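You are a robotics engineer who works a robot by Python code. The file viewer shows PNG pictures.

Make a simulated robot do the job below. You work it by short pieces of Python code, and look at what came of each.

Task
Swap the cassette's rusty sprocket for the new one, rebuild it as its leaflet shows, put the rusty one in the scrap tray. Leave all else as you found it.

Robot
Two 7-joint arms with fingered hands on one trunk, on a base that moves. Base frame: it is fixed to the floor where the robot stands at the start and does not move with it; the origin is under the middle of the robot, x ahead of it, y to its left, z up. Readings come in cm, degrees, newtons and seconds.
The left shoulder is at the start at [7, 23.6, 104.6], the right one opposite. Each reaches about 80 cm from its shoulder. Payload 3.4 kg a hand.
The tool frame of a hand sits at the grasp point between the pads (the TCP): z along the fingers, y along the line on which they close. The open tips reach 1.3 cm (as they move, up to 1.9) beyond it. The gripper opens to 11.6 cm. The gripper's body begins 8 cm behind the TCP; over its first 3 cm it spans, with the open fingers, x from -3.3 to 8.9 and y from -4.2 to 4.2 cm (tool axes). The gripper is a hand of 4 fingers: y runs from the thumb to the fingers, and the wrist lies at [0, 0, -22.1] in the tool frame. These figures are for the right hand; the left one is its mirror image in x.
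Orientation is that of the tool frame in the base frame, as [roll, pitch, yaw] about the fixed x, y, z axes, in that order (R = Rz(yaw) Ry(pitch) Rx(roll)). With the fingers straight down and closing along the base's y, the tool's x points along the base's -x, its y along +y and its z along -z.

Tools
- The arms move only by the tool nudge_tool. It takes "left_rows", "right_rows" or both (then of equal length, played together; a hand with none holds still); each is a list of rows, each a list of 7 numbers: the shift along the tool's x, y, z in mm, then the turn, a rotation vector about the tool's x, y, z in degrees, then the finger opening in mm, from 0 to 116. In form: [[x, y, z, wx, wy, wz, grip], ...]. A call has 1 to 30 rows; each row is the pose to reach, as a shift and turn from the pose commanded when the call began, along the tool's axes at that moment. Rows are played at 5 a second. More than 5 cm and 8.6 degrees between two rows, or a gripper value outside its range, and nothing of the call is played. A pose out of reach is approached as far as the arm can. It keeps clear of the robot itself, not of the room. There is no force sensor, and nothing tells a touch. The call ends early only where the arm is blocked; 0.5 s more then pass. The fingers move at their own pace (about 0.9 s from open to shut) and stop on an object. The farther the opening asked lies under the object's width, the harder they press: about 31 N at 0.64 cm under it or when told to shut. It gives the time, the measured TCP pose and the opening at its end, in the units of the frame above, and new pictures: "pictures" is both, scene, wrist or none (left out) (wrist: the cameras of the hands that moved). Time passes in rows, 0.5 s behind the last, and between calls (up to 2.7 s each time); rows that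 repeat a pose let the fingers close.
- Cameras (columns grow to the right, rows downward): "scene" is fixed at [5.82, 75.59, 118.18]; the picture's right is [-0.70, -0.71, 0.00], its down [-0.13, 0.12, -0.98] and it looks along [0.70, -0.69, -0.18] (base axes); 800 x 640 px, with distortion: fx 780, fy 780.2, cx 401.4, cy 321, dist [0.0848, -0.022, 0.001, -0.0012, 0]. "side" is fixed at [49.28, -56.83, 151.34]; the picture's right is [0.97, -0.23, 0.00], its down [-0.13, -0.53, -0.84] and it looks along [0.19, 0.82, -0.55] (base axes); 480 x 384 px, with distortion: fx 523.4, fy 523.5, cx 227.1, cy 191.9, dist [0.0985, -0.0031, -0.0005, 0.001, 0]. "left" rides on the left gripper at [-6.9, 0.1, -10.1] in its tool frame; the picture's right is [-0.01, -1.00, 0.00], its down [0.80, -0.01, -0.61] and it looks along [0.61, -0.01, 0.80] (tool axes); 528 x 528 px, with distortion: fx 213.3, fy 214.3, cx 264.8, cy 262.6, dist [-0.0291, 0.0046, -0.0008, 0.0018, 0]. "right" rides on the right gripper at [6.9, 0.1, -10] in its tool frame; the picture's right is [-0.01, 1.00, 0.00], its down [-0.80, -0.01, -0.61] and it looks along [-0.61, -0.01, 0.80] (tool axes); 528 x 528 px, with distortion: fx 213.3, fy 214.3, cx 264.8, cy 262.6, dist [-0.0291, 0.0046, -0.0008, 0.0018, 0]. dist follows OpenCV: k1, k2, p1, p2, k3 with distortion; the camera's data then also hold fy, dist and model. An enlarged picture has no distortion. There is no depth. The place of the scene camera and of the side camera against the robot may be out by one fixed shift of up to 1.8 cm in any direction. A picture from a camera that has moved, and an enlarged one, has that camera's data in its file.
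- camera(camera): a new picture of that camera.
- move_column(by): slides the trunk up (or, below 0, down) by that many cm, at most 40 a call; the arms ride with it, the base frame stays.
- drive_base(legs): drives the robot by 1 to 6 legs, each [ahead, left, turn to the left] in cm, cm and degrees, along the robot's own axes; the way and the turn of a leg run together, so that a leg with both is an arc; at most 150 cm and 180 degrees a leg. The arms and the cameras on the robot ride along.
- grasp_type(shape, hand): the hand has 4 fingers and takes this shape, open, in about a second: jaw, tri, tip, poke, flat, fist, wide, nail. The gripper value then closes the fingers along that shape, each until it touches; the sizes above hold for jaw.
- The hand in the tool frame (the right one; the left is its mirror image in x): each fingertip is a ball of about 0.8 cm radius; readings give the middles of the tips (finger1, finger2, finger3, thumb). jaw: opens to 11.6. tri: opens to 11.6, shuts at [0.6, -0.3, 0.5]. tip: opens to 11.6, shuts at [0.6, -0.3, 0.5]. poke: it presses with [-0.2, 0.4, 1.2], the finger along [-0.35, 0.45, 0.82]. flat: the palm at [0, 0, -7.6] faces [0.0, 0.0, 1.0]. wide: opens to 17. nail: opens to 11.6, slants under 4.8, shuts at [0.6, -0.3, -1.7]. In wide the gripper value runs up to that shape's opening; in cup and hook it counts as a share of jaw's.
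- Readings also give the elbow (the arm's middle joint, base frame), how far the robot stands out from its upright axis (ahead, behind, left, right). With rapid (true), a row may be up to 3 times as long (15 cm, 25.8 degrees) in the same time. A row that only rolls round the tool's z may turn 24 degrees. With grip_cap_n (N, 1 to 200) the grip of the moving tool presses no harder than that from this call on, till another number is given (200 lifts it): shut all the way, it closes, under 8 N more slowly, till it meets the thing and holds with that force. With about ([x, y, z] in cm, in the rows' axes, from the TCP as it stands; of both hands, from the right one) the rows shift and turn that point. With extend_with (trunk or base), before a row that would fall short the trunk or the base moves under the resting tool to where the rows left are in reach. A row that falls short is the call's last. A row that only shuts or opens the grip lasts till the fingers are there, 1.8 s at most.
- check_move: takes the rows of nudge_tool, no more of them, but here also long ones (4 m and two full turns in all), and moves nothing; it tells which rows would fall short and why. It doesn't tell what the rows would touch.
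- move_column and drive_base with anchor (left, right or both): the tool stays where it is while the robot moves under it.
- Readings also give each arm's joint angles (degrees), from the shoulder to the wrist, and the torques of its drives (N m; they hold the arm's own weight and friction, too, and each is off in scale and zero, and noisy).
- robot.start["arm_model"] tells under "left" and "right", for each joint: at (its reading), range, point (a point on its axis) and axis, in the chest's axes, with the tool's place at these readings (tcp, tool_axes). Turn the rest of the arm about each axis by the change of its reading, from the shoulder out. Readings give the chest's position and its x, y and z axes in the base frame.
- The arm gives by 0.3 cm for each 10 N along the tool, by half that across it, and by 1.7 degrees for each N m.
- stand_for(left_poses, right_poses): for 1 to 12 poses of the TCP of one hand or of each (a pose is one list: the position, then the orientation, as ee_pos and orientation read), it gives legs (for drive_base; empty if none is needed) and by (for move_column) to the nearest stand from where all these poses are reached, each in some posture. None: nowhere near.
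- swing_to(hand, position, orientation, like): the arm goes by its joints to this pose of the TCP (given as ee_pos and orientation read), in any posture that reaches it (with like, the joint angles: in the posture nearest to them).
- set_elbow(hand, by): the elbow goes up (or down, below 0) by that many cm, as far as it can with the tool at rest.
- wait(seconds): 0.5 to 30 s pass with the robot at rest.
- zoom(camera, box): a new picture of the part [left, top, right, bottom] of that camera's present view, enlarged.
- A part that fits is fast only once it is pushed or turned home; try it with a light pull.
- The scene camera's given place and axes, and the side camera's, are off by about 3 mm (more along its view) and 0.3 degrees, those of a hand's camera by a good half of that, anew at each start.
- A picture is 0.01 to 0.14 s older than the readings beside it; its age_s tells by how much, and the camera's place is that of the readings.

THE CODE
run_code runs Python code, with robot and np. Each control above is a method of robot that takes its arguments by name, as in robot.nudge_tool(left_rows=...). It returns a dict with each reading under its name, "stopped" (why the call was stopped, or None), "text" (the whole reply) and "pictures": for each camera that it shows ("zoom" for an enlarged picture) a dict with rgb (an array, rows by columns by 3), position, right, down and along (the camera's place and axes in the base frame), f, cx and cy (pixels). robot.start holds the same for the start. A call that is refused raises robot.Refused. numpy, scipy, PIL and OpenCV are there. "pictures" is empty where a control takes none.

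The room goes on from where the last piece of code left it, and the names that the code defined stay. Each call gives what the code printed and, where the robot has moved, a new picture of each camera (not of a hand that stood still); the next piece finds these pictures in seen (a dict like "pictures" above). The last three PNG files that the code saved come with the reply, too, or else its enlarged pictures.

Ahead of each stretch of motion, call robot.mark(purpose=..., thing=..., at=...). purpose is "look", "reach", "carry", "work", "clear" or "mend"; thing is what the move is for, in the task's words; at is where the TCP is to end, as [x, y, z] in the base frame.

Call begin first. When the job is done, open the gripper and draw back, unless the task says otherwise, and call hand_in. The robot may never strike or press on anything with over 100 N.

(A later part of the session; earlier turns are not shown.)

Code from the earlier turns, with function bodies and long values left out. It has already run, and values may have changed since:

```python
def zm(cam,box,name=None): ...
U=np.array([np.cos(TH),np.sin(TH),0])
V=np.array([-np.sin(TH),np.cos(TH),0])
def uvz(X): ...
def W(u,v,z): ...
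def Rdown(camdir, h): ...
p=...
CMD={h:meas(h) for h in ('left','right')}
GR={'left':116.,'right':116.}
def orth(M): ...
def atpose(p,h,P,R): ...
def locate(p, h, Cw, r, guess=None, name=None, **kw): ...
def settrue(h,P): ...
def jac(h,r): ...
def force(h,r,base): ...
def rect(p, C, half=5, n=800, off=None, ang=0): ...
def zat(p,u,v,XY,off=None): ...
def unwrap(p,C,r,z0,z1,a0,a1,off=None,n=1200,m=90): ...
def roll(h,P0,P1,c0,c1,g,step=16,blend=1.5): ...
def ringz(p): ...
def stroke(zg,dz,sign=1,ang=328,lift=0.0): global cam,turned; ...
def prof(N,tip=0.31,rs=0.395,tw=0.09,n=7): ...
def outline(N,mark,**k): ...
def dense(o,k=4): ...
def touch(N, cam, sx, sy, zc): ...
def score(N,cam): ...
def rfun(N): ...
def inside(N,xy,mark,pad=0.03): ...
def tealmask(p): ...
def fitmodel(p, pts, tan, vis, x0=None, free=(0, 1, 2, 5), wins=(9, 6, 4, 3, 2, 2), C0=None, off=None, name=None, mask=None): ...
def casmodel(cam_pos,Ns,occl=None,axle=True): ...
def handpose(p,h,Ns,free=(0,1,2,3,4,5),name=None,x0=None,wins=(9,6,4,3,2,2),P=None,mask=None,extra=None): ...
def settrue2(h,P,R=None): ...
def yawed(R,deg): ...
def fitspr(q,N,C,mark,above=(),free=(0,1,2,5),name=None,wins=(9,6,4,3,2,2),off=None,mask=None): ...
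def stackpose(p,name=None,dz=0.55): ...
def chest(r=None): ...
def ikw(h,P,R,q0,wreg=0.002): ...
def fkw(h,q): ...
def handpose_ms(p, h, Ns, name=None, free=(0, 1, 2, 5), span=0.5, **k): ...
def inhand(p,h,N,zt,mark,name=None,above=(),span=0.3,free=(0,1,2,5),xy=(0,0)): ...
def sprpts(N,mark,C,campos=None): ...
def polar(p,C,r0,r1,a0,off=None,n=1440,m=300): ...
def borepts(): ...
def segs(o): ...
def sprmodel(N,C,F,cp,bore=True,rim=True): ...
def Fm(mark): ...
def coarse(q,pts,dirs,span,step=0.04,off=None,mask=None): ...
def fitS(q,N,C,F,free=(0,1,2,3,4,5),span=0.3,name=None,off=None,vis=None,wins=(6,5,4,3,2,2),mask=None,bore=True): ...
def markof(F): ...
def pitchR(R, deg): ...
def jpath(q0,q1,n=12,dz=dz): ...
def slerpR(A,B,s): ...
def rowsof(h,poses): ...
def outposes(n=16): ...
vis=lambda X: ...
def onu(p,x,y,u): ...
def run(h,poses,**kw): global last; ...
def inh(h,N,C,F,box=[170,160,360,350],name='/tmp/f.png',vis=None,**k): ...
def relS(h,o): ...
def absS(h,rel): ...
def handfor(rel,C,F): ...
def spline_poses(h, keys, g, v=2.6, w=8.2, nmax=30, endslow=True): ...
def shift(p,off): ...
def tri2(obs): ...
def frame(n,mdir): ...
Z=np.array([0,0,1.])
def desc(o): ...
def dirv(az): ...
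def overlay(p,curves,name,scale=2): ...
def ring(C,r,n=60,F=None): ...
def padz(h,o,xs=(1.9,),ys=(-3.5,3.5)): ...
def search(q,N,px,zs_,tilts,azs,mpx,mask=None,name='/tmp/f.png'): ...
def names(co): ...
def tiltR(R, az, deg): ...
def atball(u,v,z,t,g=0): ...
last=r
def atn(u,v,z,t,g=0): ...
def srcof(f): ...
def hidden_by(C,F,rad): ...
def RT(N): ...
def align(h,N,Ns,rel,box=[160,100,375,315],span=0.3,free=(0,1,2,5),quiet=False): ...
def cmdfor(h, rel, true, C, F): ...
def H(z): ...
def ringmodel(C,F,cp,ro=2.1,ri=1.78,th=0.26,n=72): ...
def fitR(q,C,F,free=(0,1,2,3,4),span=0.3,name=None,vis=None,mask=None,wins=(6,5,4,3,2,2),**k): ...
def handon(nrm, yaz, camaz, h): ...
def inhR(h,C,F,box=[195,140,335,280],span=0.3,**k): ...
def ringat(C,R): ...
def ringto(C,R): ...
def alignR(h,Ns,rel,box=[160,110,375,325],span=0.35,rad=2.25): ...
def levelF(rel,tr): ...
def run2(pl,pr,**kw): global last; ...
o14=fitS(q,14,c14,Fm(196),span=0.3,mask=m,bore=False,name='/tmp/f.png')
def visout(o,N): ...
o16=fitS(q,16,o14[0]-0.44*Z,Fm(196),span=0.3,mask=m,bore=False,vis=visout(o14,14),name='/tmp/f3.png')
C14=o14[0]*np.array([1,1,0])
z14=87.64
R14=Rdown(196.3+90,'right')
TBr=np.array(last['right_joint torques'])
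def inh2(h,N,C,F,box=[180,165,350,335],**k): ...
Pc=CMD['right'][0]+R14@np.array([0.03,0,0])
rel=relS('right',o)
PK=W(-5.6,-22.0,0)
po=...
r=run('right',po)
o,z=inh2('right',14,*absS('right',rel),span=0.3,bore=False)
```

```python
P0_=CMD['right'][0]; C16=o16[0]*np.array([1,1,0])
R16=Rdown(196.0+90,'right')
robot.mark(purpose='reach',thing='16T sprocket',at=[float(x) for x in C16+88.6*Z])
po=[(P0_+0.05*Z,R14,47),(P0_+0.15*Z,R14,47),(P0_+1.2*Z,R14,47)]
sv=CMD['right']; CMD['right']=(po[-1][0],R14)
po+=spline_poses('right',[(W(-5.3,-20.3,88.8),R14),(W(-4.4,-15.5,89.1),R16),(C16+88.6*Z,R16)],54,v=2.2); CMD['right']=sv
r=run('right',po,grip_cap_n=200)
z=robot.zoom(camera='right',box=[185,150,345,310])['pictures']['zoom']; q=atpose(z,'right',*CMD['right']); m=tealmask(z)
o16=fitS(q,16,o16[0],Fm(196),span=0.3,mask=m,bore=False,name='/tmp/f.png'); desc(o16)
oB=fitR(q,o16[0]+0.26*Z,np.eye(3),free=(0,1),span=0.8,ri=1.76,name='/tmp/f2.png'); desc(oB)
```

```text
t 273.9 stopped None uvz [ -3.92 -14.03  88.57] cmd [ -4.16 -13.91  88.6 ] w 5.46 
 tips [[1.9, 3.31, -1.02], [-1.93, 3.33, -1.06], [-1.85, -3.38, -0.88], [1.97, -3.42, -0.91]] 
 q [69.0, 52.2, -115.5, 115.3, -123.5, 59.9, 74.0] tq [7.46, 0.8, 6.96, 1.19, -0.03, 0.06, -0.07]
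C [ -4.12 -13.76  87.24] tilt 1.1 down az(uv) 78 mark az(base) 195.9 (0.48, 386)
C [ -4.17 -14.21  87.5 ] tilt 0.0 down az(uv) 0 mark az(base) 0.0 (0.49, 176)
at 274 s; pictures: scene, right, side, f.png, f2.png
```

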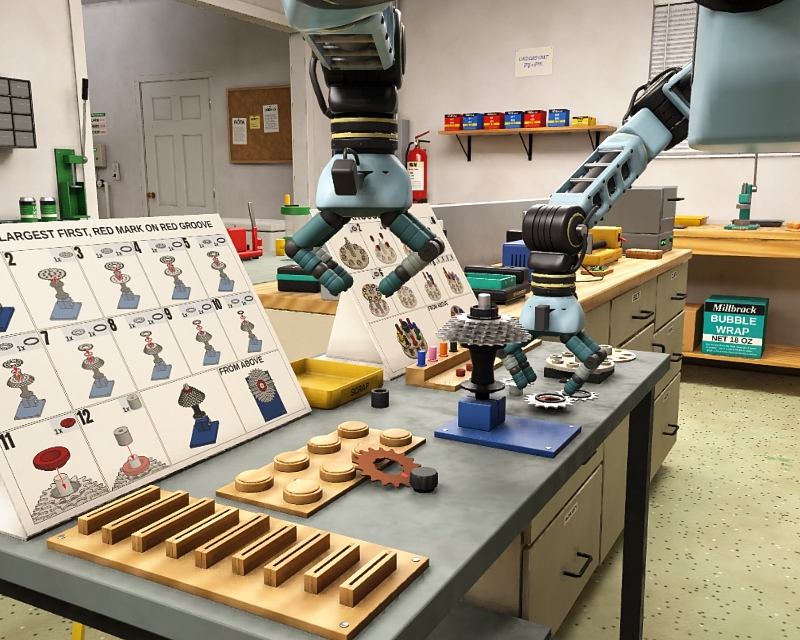

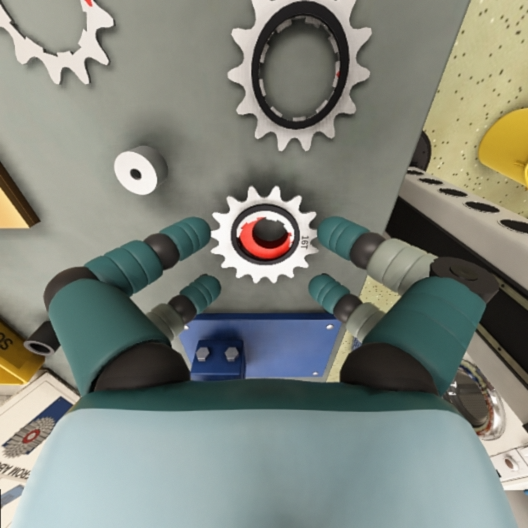

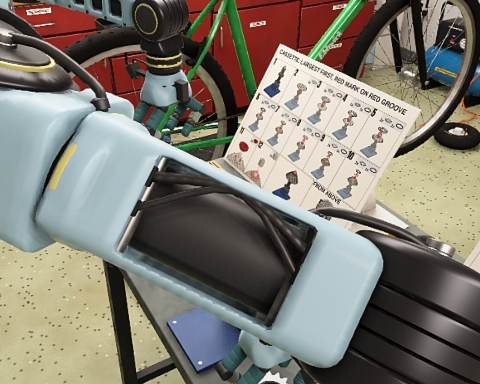

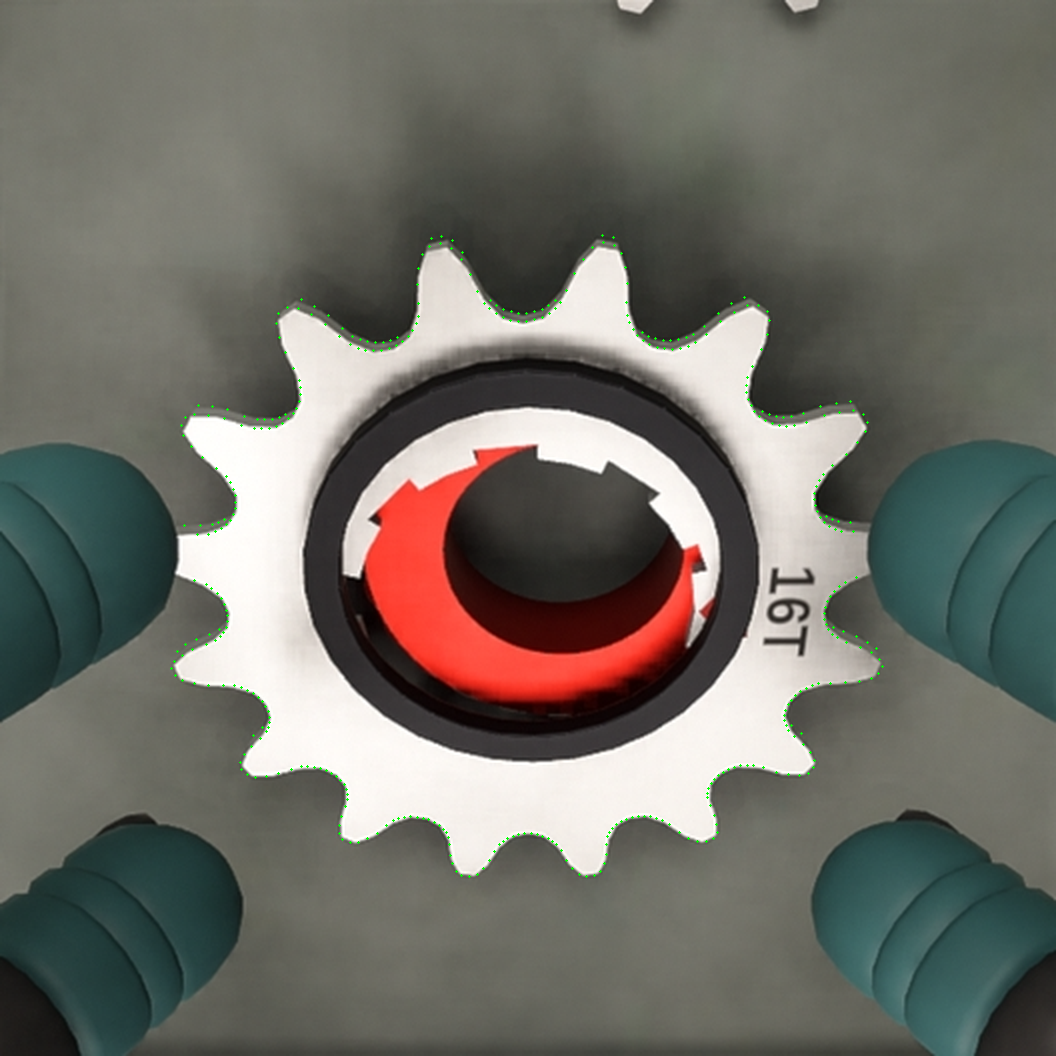

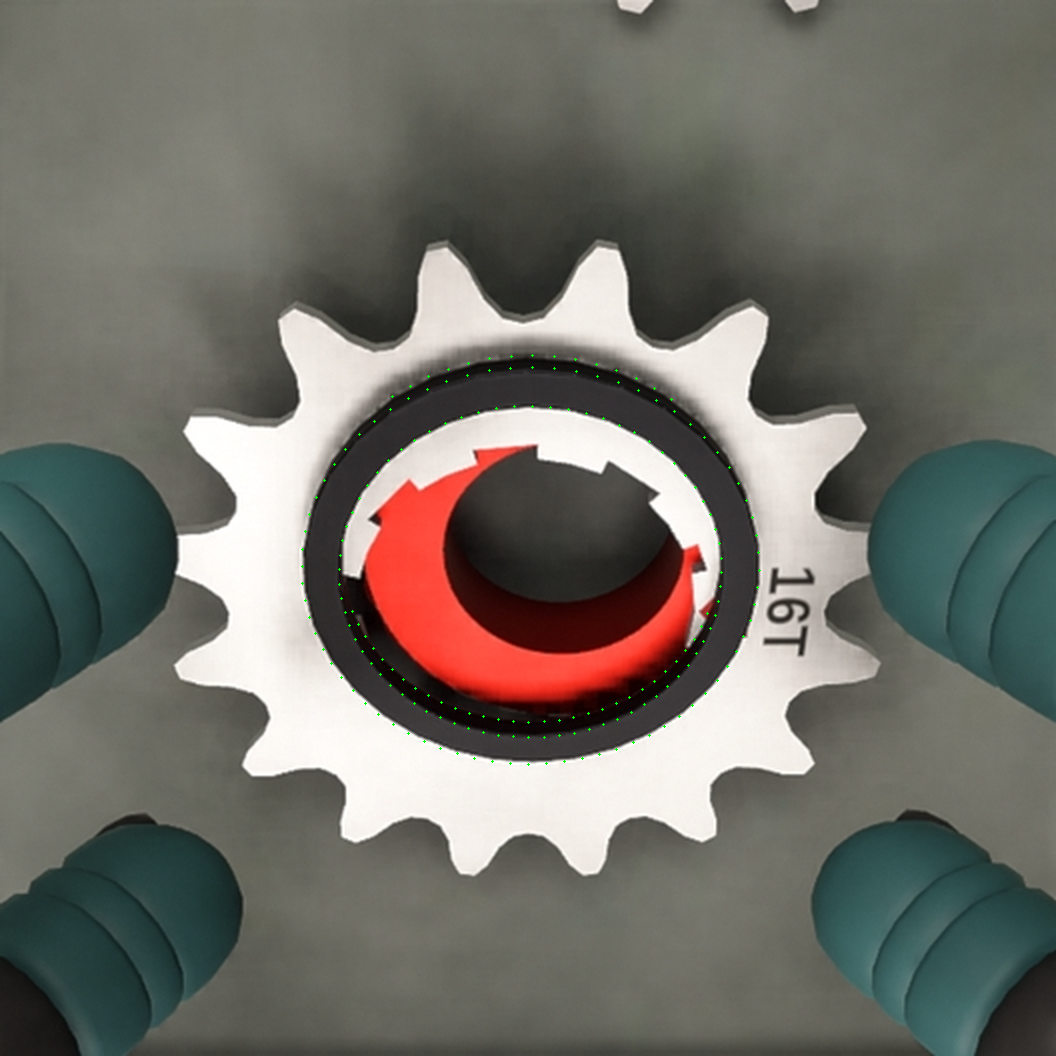

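```python
C16=o16[0]*np.array([1,1,0]); Cm=C16+0.35*(oB[0]-o16[0])*np.array([1,1,0])
robot.mark(purpose='mend',thing='spacer',at=[float(x) for x in C16+86.4*Z])
po=[(Cm+zz*Z,R16,32) for zz in (88.45,88.25,88.0,87.7,87.35,86.9,86.55,86.4)]
r=run('right',po)
TBr=np.array(r['right_joint torques'])
r=run('right',[((Cm+C16)/2+86.4*Z,R16,16),(C16+86.4*Z,R16,16),(C16+86.4*Z,R16,16),(C16+86.4*Z,R16,16)],grip_cap_n=4)
print(force('right',r,TBr))
def pair(h,N,oS,oRg,box=[180,160,350,330]):
    z=robot.zoom(camera=h,box=box)['pictures']['zoom']; q=atpose(z,h,*CMD[h]); m=tealmask(z)
    a=fitS(q,N,oS[0],oS[1],span=0.3,mask=m,bore=False,name='/tmp/f.png'); desc(a)
    n=a[1][:,2]
    b=fitR(q,a[0]+0.26*n,a[1],free=(0,1),span=0.5,ri=1.76,name='/tmp/f2.png')
    d=b[0]-a[0]; d=d-n*(d@n); print('ring - sprocket (u,v)',np.round([d@U,d@V],3),b[2:], 'sprocket in tool',np.round(CMD[h][1].T@(a[0]-CMD[h][0]),3))
    return a,b,d
a,b,d=pair('right',16,o16,oB)
```

```text
t 275.9 stopped None uvz [ -4.04 -13.9   86.41] cmd [ -4.14 -13.92  86.4 ] w 3.12 
 tips [[1.95, 2.33, -1.71], [-1.93, 2.42, -1.68], [-1.9, -2.41, -1.69], [1.9, -2.36, -1.74]] 
 q [67.5, 49.6, -117.1, 111.3, -124.6, 56.9, 74.9] tq [7.83, 1.55, 6.33, 0.96, 0.06, 0.09, -0.08]
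t 277.4 stopped None uvz [ -3.94 -13.79  86.51] cmd [ -4.12 -13.76  86.4 ] w 2.0 
 tips [[1.9, 1.85, -1.7], [-1.92, 1.77, -1.76], [-1.92, -1.77, -1.87], [1.9, -1.8, -1.72]] 
 q [67.4, 49.4, -117.1, 111.2, -124.6, 56.9, 75.0] tq [7.7, 1.24, 6.53, 1.1, 0.11, 0.16, -0.07]
[-0.34 -0.01  0.7  -0.04 -0.01 -0.01]
C [ -4.17 -13.83  87.19] tilt 1.1 down az(uv) 78 mark az(base) 196.5 (0.47, 195)
ring - sprocket (u,v) [0.053 0.059] (0.25, 133) sprocket in tool [ 0.073  0.047 -0.786]
at 277 s; pictures: scene, right, side, f.png, f2.png
```

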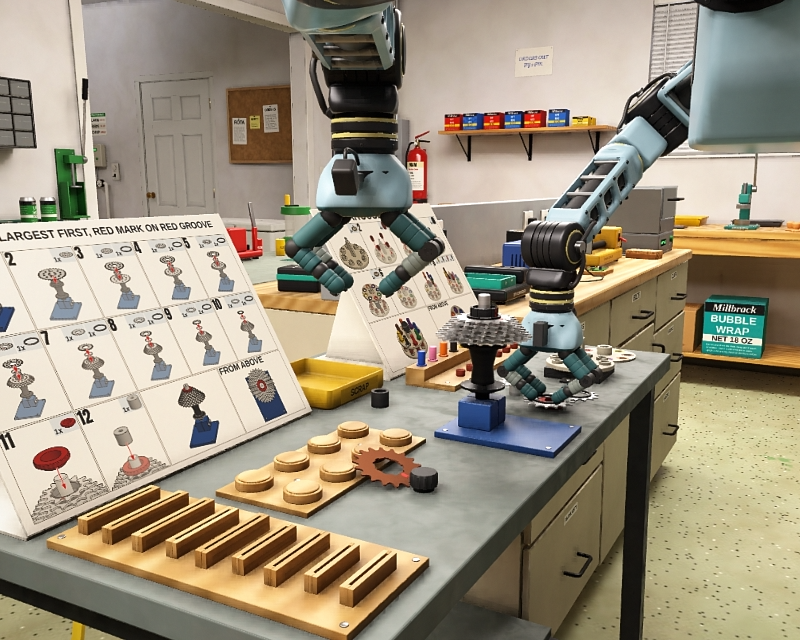

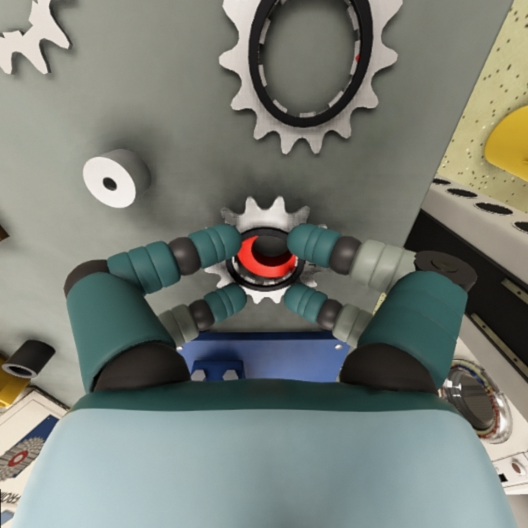

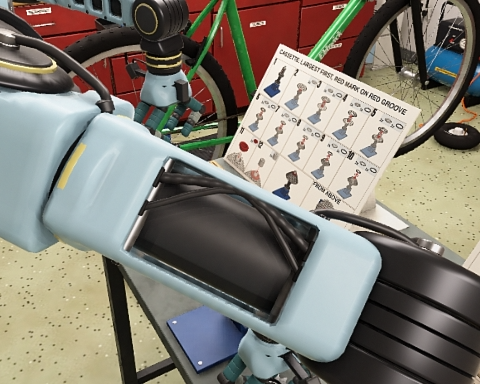

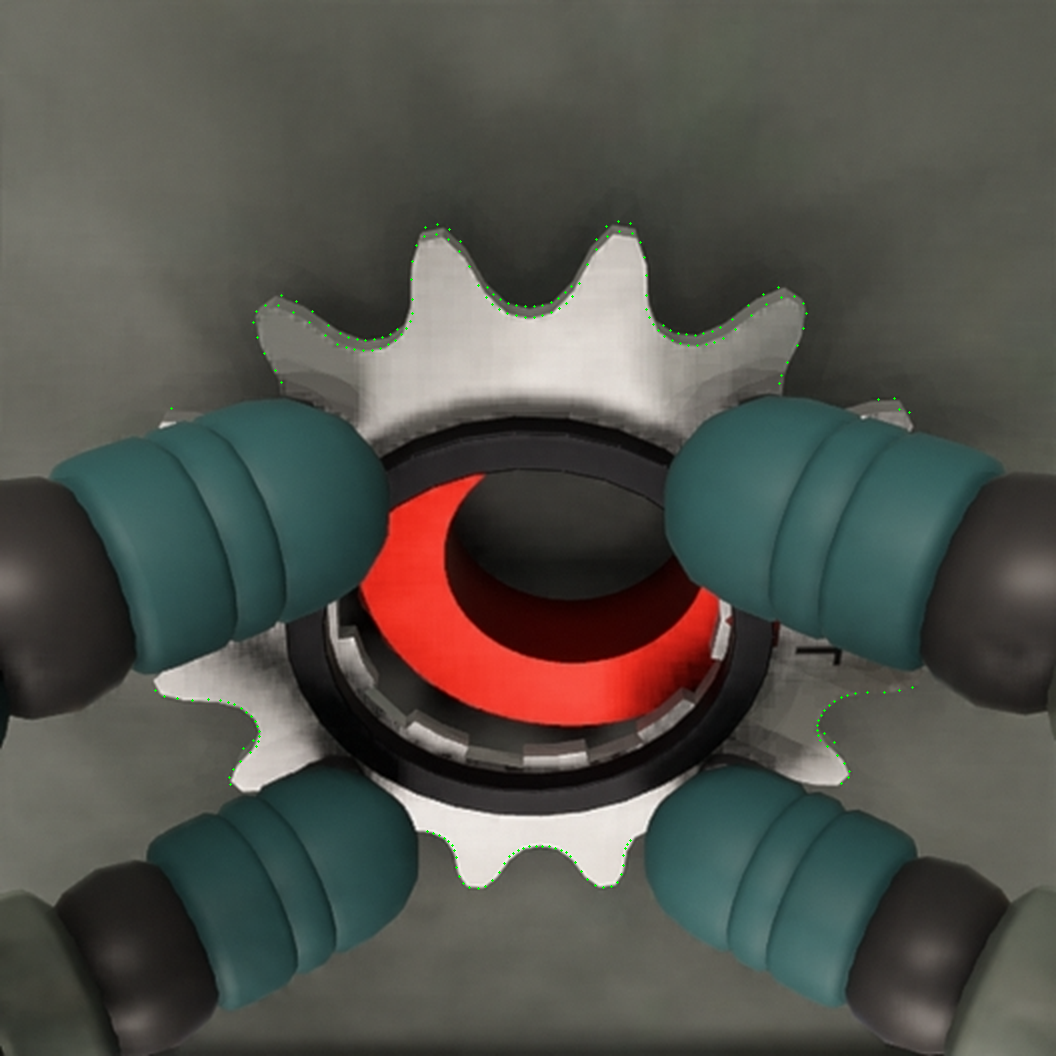

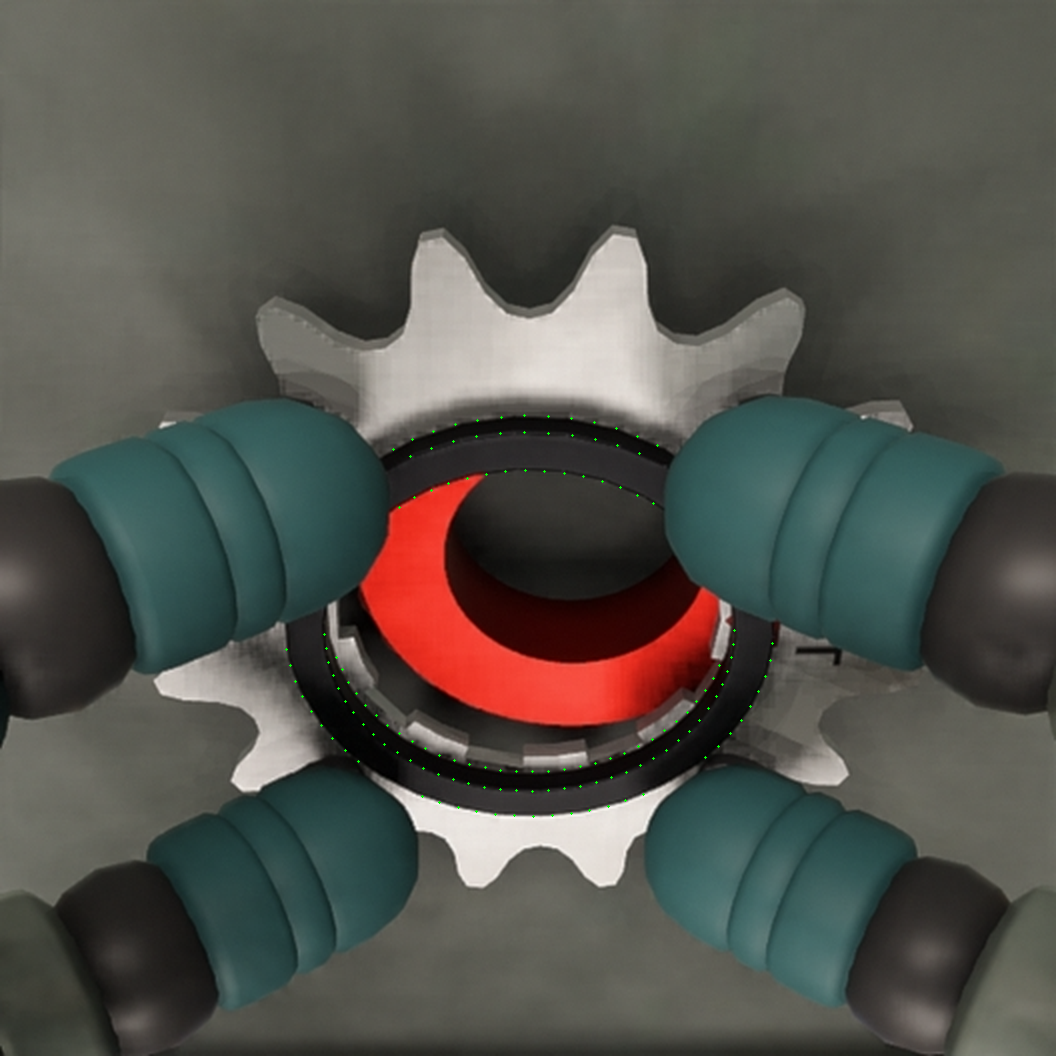

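```python
for f in [run, spline_poses, inh, inh2, inhR, relS, absS, handfor, align, alignR, cmdfor, levelF, pair, fitS, handon, force, zm]:
    try:
        srcof(f)
    except Exception as e:
        print(f, e)
    print('-----')
print(CMD, GR)
```

```text
-----
-----
-----
-----
-----
-----
-----
-----
-----
-----
-----
-----
-----
-----
-----
-----
-----
{'left': (array([ 58.585,  26.918, 106.   ]), array([[ 0.573, -0.819, -0.005],
       [-0.819, -0.573,  0.004],
       [-0.006,  0.002, -1.   ]])), 'right': (array([ 65.507, -13.459,  86.4  ]), array([[ 0.276, -0.961, -0.   ],
       [-0.961, -0.276, -0.   ],
       [ 0.   ,  0.   , -1.   ]]))} {'left': 32, 'right': 16}
at 277 s; pictures: none, as the robot has not moved
```

```python
for f in [run, spline_poses, inh, inh2, inhR, relS, absS, handfor, align, alignR, cmdfor, levelF, pair, fitS, handon, force, zm]:
    try:
        print(srcof(f))
    except Exception as e:
        print(f, e)
    print('-----')
```

```text
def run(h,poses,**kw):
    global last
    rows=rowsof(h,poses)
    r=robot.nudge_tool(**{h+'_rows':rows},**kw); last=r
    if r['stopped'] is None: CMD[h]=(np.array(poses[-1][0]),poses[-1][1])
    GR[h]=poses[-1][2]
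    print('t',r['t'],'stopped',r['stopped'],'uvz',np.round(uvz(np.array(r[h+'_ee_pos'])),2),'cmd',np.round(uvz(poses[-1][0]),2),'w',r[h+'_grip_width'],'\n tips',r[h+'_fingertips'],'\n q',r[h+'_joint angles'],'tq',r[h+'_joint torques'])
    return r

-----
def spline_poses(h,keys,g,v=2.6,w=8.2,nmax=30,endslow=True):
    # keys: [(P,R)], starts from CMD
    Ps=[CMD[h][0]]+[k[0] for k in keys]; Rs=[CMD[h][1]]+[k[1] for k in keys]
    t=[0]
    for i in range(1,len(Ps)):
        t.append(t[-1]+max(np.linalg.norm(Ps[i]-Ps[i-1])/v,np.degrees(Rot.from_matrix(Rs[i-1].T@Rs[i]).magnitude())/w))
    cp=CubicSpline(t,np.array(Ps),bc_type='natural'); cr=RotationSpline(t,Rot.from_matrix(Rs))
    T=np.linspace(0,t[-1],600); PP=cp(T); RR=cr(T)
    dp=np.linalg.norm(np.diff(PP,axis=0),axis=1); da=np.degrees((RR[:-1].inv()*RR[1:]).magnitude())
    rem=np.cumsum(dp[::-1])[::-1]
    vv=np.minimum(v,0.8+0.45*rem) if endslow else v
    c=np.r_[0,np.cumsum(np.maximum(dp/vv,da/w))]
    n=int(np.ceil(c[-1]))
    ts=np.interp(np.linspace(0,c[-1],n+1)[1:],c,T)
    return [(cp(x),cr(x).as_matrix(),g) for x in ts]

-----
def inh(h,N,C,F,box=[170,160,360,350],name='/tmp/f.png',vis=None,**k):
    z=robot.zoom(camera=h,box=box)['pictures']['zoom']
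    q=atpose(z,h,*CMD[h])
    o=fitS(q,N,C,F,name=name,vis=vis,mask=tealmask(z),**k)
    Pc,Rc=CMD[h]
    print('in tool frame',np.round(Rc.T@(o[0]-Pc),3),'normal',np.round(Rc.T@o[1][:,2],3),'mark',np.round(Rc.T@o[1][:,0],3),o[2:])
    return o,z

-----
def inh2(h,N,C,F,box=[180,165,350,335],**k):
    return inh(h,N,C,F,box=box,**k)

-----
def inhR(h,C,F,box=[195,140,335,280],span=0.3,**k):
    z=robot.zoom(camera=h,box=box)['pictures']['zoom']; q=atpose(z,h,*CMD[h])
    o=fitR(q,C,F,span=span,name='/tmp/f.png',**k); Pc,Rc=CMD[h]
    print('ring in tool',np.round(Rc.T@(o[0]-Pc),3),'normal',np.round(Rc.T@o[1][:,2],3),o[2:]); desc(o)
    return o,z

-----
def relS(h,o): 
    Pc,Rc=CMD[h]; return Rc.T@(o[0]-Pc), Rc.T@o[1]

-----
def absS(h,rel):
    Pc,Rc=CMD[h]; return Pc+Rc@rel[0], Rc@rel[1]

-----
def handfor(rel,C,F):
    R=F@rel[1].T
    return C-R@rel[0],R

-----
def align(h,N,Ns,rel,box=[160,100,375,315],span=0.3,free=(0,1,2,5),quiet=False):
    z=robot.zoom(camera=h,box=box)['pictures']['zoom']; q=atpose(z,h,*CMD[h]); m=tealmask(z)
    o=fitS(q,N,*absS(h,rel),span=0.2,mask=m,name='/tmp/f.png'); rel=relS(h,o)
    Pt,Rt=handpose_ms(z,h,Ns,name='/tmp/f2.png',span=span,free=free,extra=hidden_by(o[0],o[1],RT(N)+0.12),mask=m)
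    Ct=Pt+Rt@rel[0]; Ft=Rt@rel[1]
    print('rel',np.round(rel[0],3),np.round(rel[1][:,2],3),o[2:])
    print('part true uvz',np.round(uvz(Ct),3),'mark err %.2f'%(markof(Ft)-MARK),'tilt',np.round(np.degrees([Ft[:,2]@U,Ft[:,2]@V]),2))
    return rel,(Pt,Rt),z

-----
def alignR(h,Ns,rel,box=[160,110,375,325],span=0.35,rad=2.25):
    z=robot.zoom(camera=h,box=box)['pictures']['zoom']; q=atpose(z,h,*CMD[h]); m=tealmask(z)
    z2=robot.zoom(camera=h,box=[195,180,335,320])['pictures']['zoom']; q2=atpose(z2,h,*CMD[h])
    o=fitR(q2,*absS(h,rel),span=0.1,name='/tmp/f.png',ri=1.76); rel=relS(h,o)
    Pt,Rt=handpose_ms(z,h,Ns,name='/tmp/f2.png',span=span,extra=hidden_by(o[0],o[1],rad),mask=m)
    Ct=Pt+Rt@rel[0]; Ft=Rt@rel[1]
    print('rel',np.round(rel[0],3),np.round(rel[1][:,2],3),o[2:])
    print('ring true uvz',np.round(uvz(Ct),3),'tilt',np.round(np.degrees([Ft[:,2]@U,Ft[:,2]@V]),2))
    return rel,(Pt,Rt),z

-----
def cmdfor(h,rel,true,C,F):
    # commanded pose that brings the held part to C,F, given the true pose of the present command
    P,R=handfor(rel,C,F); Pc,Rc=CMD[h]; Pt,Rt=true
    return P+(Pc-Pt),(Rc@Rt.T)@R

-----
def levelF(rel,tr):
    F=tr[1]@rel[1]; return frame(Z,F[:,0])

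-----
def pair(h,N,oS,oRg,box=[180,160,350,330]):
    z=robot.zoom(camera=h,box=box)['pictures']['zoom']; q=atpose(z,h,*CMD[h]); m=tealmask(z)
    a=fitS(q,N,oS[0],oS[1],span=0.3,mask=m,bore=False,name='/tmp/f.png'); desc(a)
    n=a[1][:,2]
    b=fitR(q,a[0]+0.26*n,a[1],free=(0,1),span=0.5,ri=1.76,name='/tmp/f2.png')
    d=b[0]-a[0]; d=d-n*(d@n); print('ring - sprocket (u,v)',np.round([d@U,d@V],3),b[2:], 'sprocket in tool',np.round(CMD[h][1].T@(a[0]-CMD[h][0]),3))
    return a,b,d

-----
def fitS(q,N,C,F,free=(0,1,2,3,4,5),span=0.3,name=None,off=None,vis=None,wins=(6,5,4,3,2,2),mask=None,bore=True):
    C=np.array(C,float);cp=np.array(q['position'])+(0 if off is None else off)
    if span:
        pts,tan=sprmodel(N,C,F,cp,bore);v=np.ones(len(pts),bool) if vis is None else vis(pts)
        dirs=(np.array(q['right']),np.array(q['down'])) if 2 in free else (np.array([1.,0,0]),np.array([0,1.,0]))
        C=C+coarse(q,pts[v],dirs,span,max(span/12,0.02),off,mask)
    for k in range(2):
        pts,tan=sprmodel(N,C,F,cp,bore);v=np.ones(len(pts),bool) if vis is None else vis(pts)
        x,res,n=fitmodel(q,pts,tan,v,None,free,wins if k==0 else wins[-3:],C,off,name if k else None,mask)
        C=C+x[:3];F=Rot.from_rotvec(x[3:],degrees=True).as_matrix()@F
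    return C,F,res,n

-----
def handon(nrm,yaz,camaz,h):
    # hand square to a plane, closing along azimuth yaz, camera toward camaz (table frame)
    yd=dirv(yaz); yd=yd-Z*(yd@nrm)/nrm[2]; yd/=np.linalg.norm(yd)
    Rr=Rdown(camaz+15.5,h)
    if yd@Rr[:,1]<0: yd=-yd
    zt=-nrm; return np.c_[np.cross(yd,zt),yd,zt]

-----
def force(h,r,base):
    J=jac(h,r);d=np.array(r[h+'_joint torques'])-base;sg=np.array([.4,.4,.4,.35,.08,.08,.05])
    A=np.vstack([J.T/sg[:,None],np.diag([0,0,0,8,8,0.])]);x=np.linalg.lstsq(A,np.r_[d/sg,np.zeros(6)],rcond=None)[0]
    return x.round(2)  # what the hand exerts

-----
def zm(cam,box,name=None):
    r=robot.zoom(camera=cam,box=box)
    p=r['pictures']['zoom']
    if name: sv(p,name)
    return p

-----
at 277 s; pictures: none, as the robot has not moved
```

```python
for f in [rowsof, tiltR, slerpR, Rdown, Fm, markof, desc, frame, sv, handpose_ms, fitR, stroke, ringz]:
    try: print(srcof(f))
    except Exception as e: print(f,e)
p=robot.camera(camera='right')['pictures']['right']; sv(p,'/tmp/a.png')
p=robot.camera(camera='scene')['pictures']['scene']; sv(p,'/tmp/b.png')
p=robot.camera(camera='side')['pictures']['side']; sv(p,'/tmp/c.png')
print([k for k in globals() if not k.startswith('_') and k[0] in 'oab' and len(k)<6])
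```

```text
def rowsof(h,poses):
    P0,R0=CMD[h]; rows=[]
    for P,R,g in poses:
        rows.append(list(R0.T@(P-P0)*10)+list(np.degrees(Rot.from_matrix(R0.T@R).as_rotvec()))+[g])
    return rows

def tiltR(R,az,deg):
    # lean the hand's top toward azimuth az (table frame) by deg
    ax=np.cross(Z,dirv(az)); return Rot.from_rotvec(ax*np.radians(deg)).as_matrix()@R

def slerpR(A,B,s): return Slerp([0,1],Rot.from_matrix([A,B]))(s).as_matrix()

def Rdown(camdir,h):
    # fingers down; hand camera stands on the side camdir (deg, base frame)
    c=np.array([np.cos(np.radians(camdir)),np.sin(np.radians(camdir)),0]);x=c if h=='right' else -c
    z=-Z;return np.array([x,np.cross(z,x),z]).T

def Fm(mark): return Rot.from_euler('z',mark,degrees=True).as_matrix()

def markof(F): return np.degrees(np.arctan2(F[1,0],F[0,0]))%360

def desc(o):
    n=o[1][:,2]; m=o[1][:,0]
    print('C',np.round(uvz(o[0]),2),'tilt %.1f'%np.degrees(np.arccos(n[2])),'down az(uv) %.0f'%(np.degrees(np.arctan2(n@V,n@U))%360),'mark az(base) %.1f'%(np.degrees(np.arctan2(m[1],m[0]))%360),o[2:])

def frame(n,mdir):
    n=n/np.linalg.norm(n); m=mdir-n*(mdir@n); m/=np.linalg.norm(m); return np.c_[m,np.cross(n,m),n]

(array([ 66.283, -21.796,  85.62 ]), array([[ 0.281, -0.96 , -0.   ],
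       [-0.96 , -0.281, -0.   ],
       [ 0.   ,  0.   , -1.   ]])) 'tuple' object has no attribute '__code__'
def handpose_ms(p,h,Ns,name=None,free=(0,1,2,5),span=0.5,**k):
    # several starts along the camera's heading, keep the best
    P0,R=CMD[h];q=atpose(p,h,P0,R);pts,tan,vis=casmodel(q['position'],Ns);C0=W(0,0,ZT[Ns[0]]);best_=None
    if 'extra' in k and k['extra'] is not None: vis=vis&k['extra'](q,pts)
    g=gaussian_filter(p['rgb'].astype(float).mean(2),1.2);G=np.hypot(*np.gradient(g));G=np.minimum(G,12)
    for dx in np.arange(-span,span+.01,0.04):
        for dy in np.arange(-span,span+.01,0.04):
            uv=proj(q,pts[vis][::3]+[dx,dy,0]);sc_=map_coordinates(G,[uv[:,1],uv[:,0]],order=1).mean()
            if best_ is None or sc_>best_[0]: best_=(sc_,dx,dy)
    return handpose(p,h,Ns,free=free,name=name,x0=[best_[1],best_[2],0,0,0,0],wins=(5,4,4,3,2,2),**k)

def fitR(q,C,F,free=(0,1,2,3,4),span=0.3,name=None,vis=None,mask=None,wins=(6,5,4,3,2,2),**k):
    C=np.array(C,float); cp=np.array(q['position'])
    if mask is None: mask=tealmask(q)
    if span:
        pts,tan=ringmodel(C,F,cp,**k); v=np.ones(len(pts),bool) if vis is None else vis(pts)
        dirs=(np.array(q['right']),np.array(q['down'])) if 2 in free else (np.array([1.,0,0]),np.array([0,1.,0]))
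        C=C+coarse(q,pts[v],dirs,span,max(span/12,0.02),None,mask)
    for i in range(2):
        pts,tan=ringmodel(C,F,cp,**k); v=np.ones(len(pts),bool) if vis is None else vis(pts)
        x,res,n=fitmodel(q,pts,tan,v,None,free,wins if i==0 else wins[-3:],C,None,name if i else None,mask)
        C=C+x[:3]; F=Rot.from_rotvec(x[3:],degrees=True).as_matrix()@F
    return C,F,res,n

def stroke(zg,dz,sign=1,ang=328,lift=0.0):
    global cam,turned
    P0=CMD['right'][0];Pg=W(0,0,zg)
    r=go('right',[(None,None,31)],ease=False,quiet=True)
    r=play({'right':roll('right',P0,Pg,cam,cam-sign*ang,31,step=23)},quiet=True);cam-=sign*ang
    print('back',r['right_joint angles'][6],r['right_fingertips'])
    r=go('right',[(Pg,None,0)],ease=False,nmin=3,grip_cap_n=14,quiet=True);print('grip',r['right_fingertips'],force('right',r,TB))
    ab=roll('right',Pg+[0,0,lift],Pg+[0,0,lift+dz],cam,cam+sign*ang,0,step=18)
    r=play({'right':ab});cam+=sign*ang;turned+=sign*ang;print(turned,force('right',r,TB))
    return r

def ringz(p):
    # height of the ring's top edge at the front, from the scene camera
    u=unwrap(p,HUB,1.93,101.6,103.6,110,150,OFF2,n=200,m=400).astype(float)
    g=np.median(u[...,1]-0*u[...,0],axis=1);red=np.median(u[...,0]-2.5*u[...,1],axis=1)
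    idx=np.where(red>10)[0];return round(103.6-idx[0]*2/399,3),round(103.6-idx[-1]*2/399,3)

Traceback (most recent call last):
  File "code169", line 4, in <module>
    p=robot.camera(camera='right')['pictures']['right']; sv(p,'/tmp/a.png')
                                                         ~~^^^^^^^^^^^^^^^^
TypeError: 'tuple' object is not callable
at 277 s; pictures: none, as the robot has not moved
```

```python
from PIL import Image
def sv(p,name):
    Image.fromarray(p['rgb'] if isinstance(p,dict) else p).save(name)
p=robot.camera(camera='right')['pictures']['right']; sv(p,'/tmp/a.png')
p=robot.camera(camera='scene')['pictures']['scene']; sv(p,'/tmp/b.png')
p=robot.camera(camera='side')['pictures']['side']; sv(p,'/tmp/c.png')
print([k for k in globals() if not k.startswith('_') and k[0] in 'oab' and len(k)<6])
for k in ['a','b','o16','oB']:
    if k in globals():
        try: print(k, np.round(uvz(globals()[k][0]),2))
        except Exception as e: print(k,e)
```

```text
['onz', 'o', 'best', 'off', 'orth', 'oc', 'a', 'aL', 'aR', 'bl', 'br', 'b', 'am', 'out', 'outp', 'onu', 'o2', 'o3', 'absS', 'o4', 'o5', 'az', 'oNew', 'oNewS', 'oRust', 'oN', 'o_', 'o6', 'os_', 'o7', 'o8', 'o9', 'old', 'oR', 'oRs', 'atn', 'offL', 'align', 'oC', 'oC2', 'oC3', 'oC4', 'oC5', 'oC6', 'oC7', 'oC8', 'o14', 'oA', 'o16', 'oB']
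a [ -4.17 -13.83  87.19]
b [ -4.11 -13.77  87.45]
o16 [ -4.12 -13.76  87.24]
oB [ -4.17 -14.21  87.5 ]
at 277 s; pictures: a.png, b.png, c.png
```

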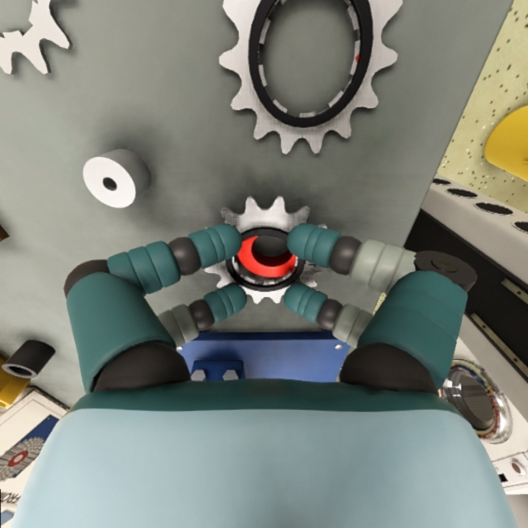

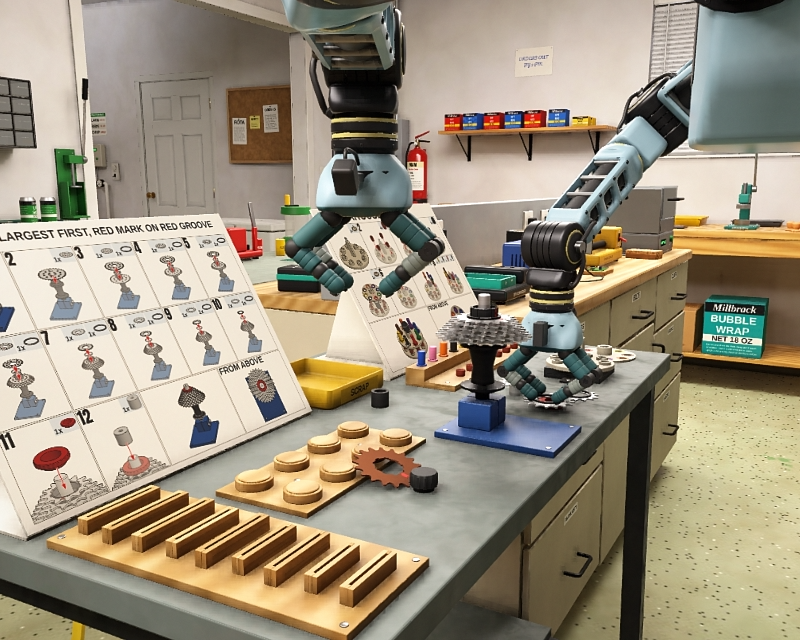

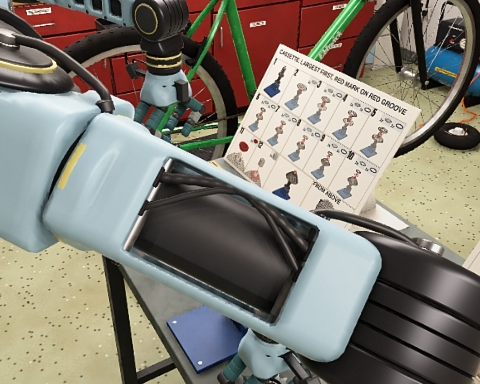

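```python
h='right'
robot.mark(purpose='reach',thing='16T sprocket',at=list(W(-4.17,-13.83,86.4)))
P=W(-4.17,-13.82,86.4)
r=run(h,[(P,R16,16),(P,R16,16),(P,R16,28),(P+[0,0,0.45],R16,38),(P+[0,0,0.8],R16,48),(P+[0,0,0.8],R16,54)])
B16=np.array(r['right_joint torques'])
a,b,d=pair(h,16,a,b)
```

```text
t 279.6 stopped None uvz [ -4.   -13.79  87.24] cmd [ -4.17 -13.82  87.2 ] w 5.37 
 tips [[1.92, 3.33, -0.96], [-1.9, 3.29, -1.0], [-1.98, -3.31, -0.95], [1.92, -3.35, -1.0]] 
 q [68.2, 50.4, -116.7, 112.7, -124.2, 57.9, 74.9] tq [8.52, 1.75, 6.75, 1.55, -0.03, 0.26, -0.08]
C [ -4.2  -13.84  87.23] tilt 1.3 down az(uv) 78 mark az(base) 196.7 (0.48, 346)
ring - sprocket (u,v) [0.055 0.057] (0.25, 186) sprocket in tool [ 0.02   0.028 -0.034]
at 280 s; pictures: scene, right, side, f.png, f2.png
```

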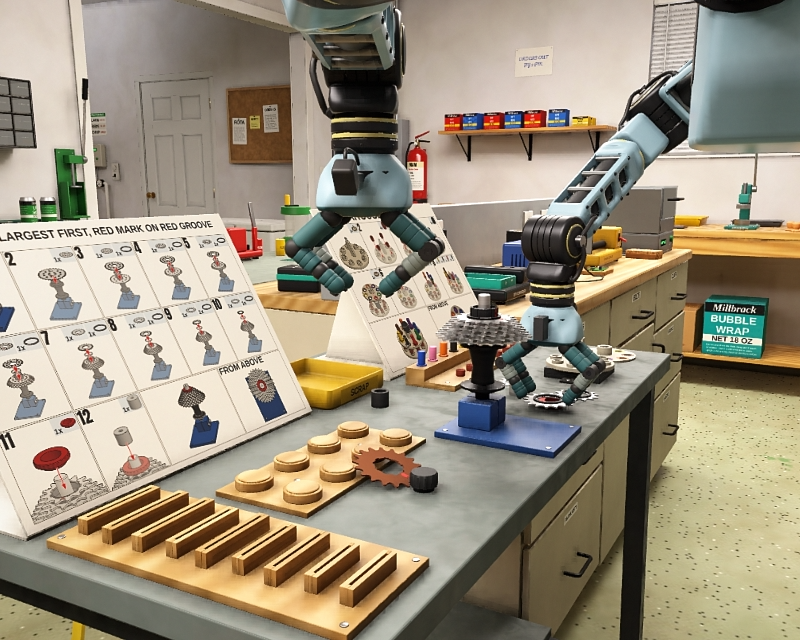

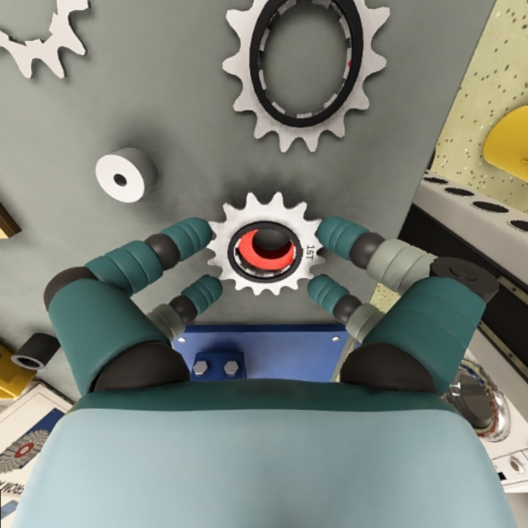

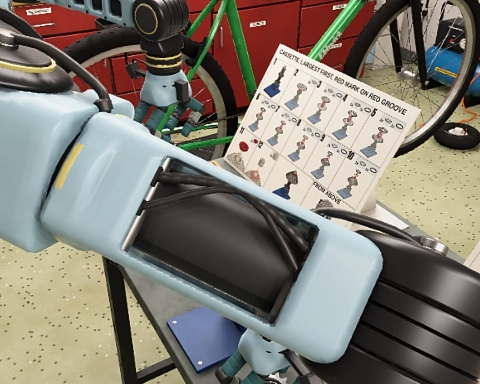

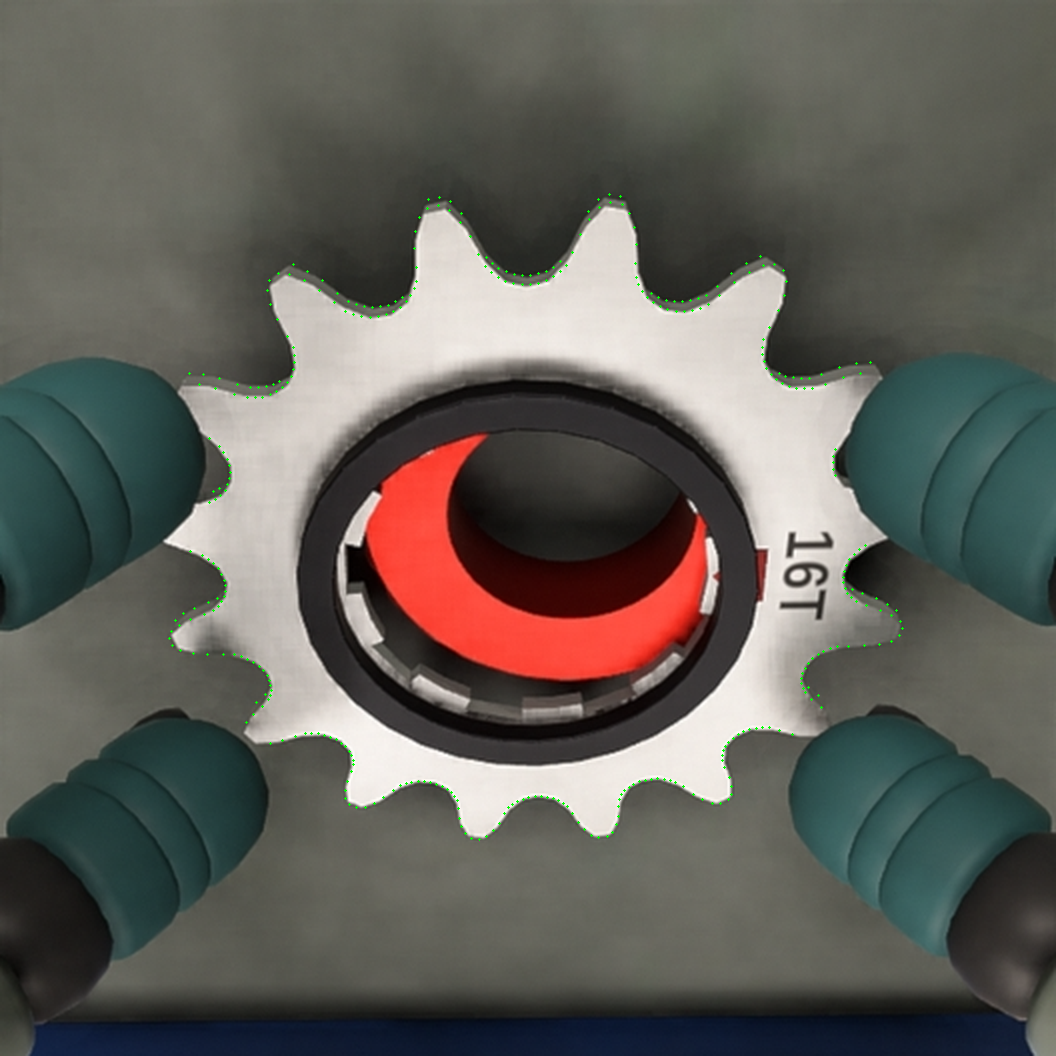

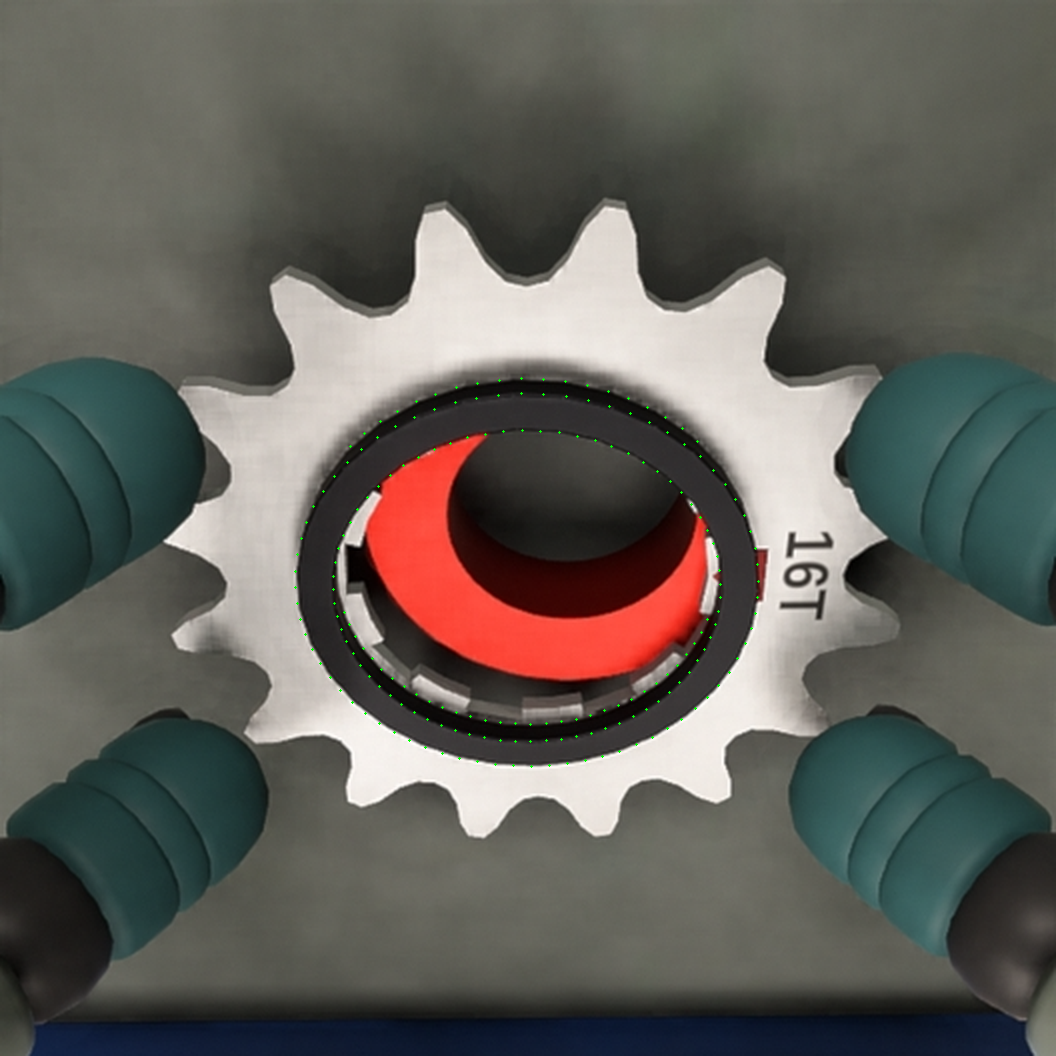

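```python
P=W(-4.2,-13.83,86.45)
r=run(h,[(P+[0,0,0.3],R16,54),(P,R16,54)],grip_cap_n=10)
print(force(h,r,B16))
a,b,d=pair(h,16,a,b)
```

```text
t 280.3 stopped None uvz [ -4.   -13.79  86.63] cmd [ -4.2  -13.83  86.45] w 5.37 
 tips [[1.85, 3.4, -0.9], [-1.9, 3.29, -1.0], [-1.93, -3.39, -1.03], [1.94, -3.4, -1.06]] 
 q [67.6, 49.9, -116.7, 111.7, -124.3, 57.3, 74.7] tq [6.42, 1.04, 5.34, -0.11, 0.08, -0.09, -0.13]
[ 0.4   1.66 -9.93 -0.01  0.13  0.02]
C [ -4.22 -13.86  86.91] tilt 0.7 down az(uv) 114 mark az(base) 196.7 (0.48, 343)
ring - sprocket (u,v) [0.055 0.058] (0.26, 187) sprocket in tool [ 0.026  0.02  -0.458]
at 280 s; pictures: scene, right, side, f.png, f2.png
```

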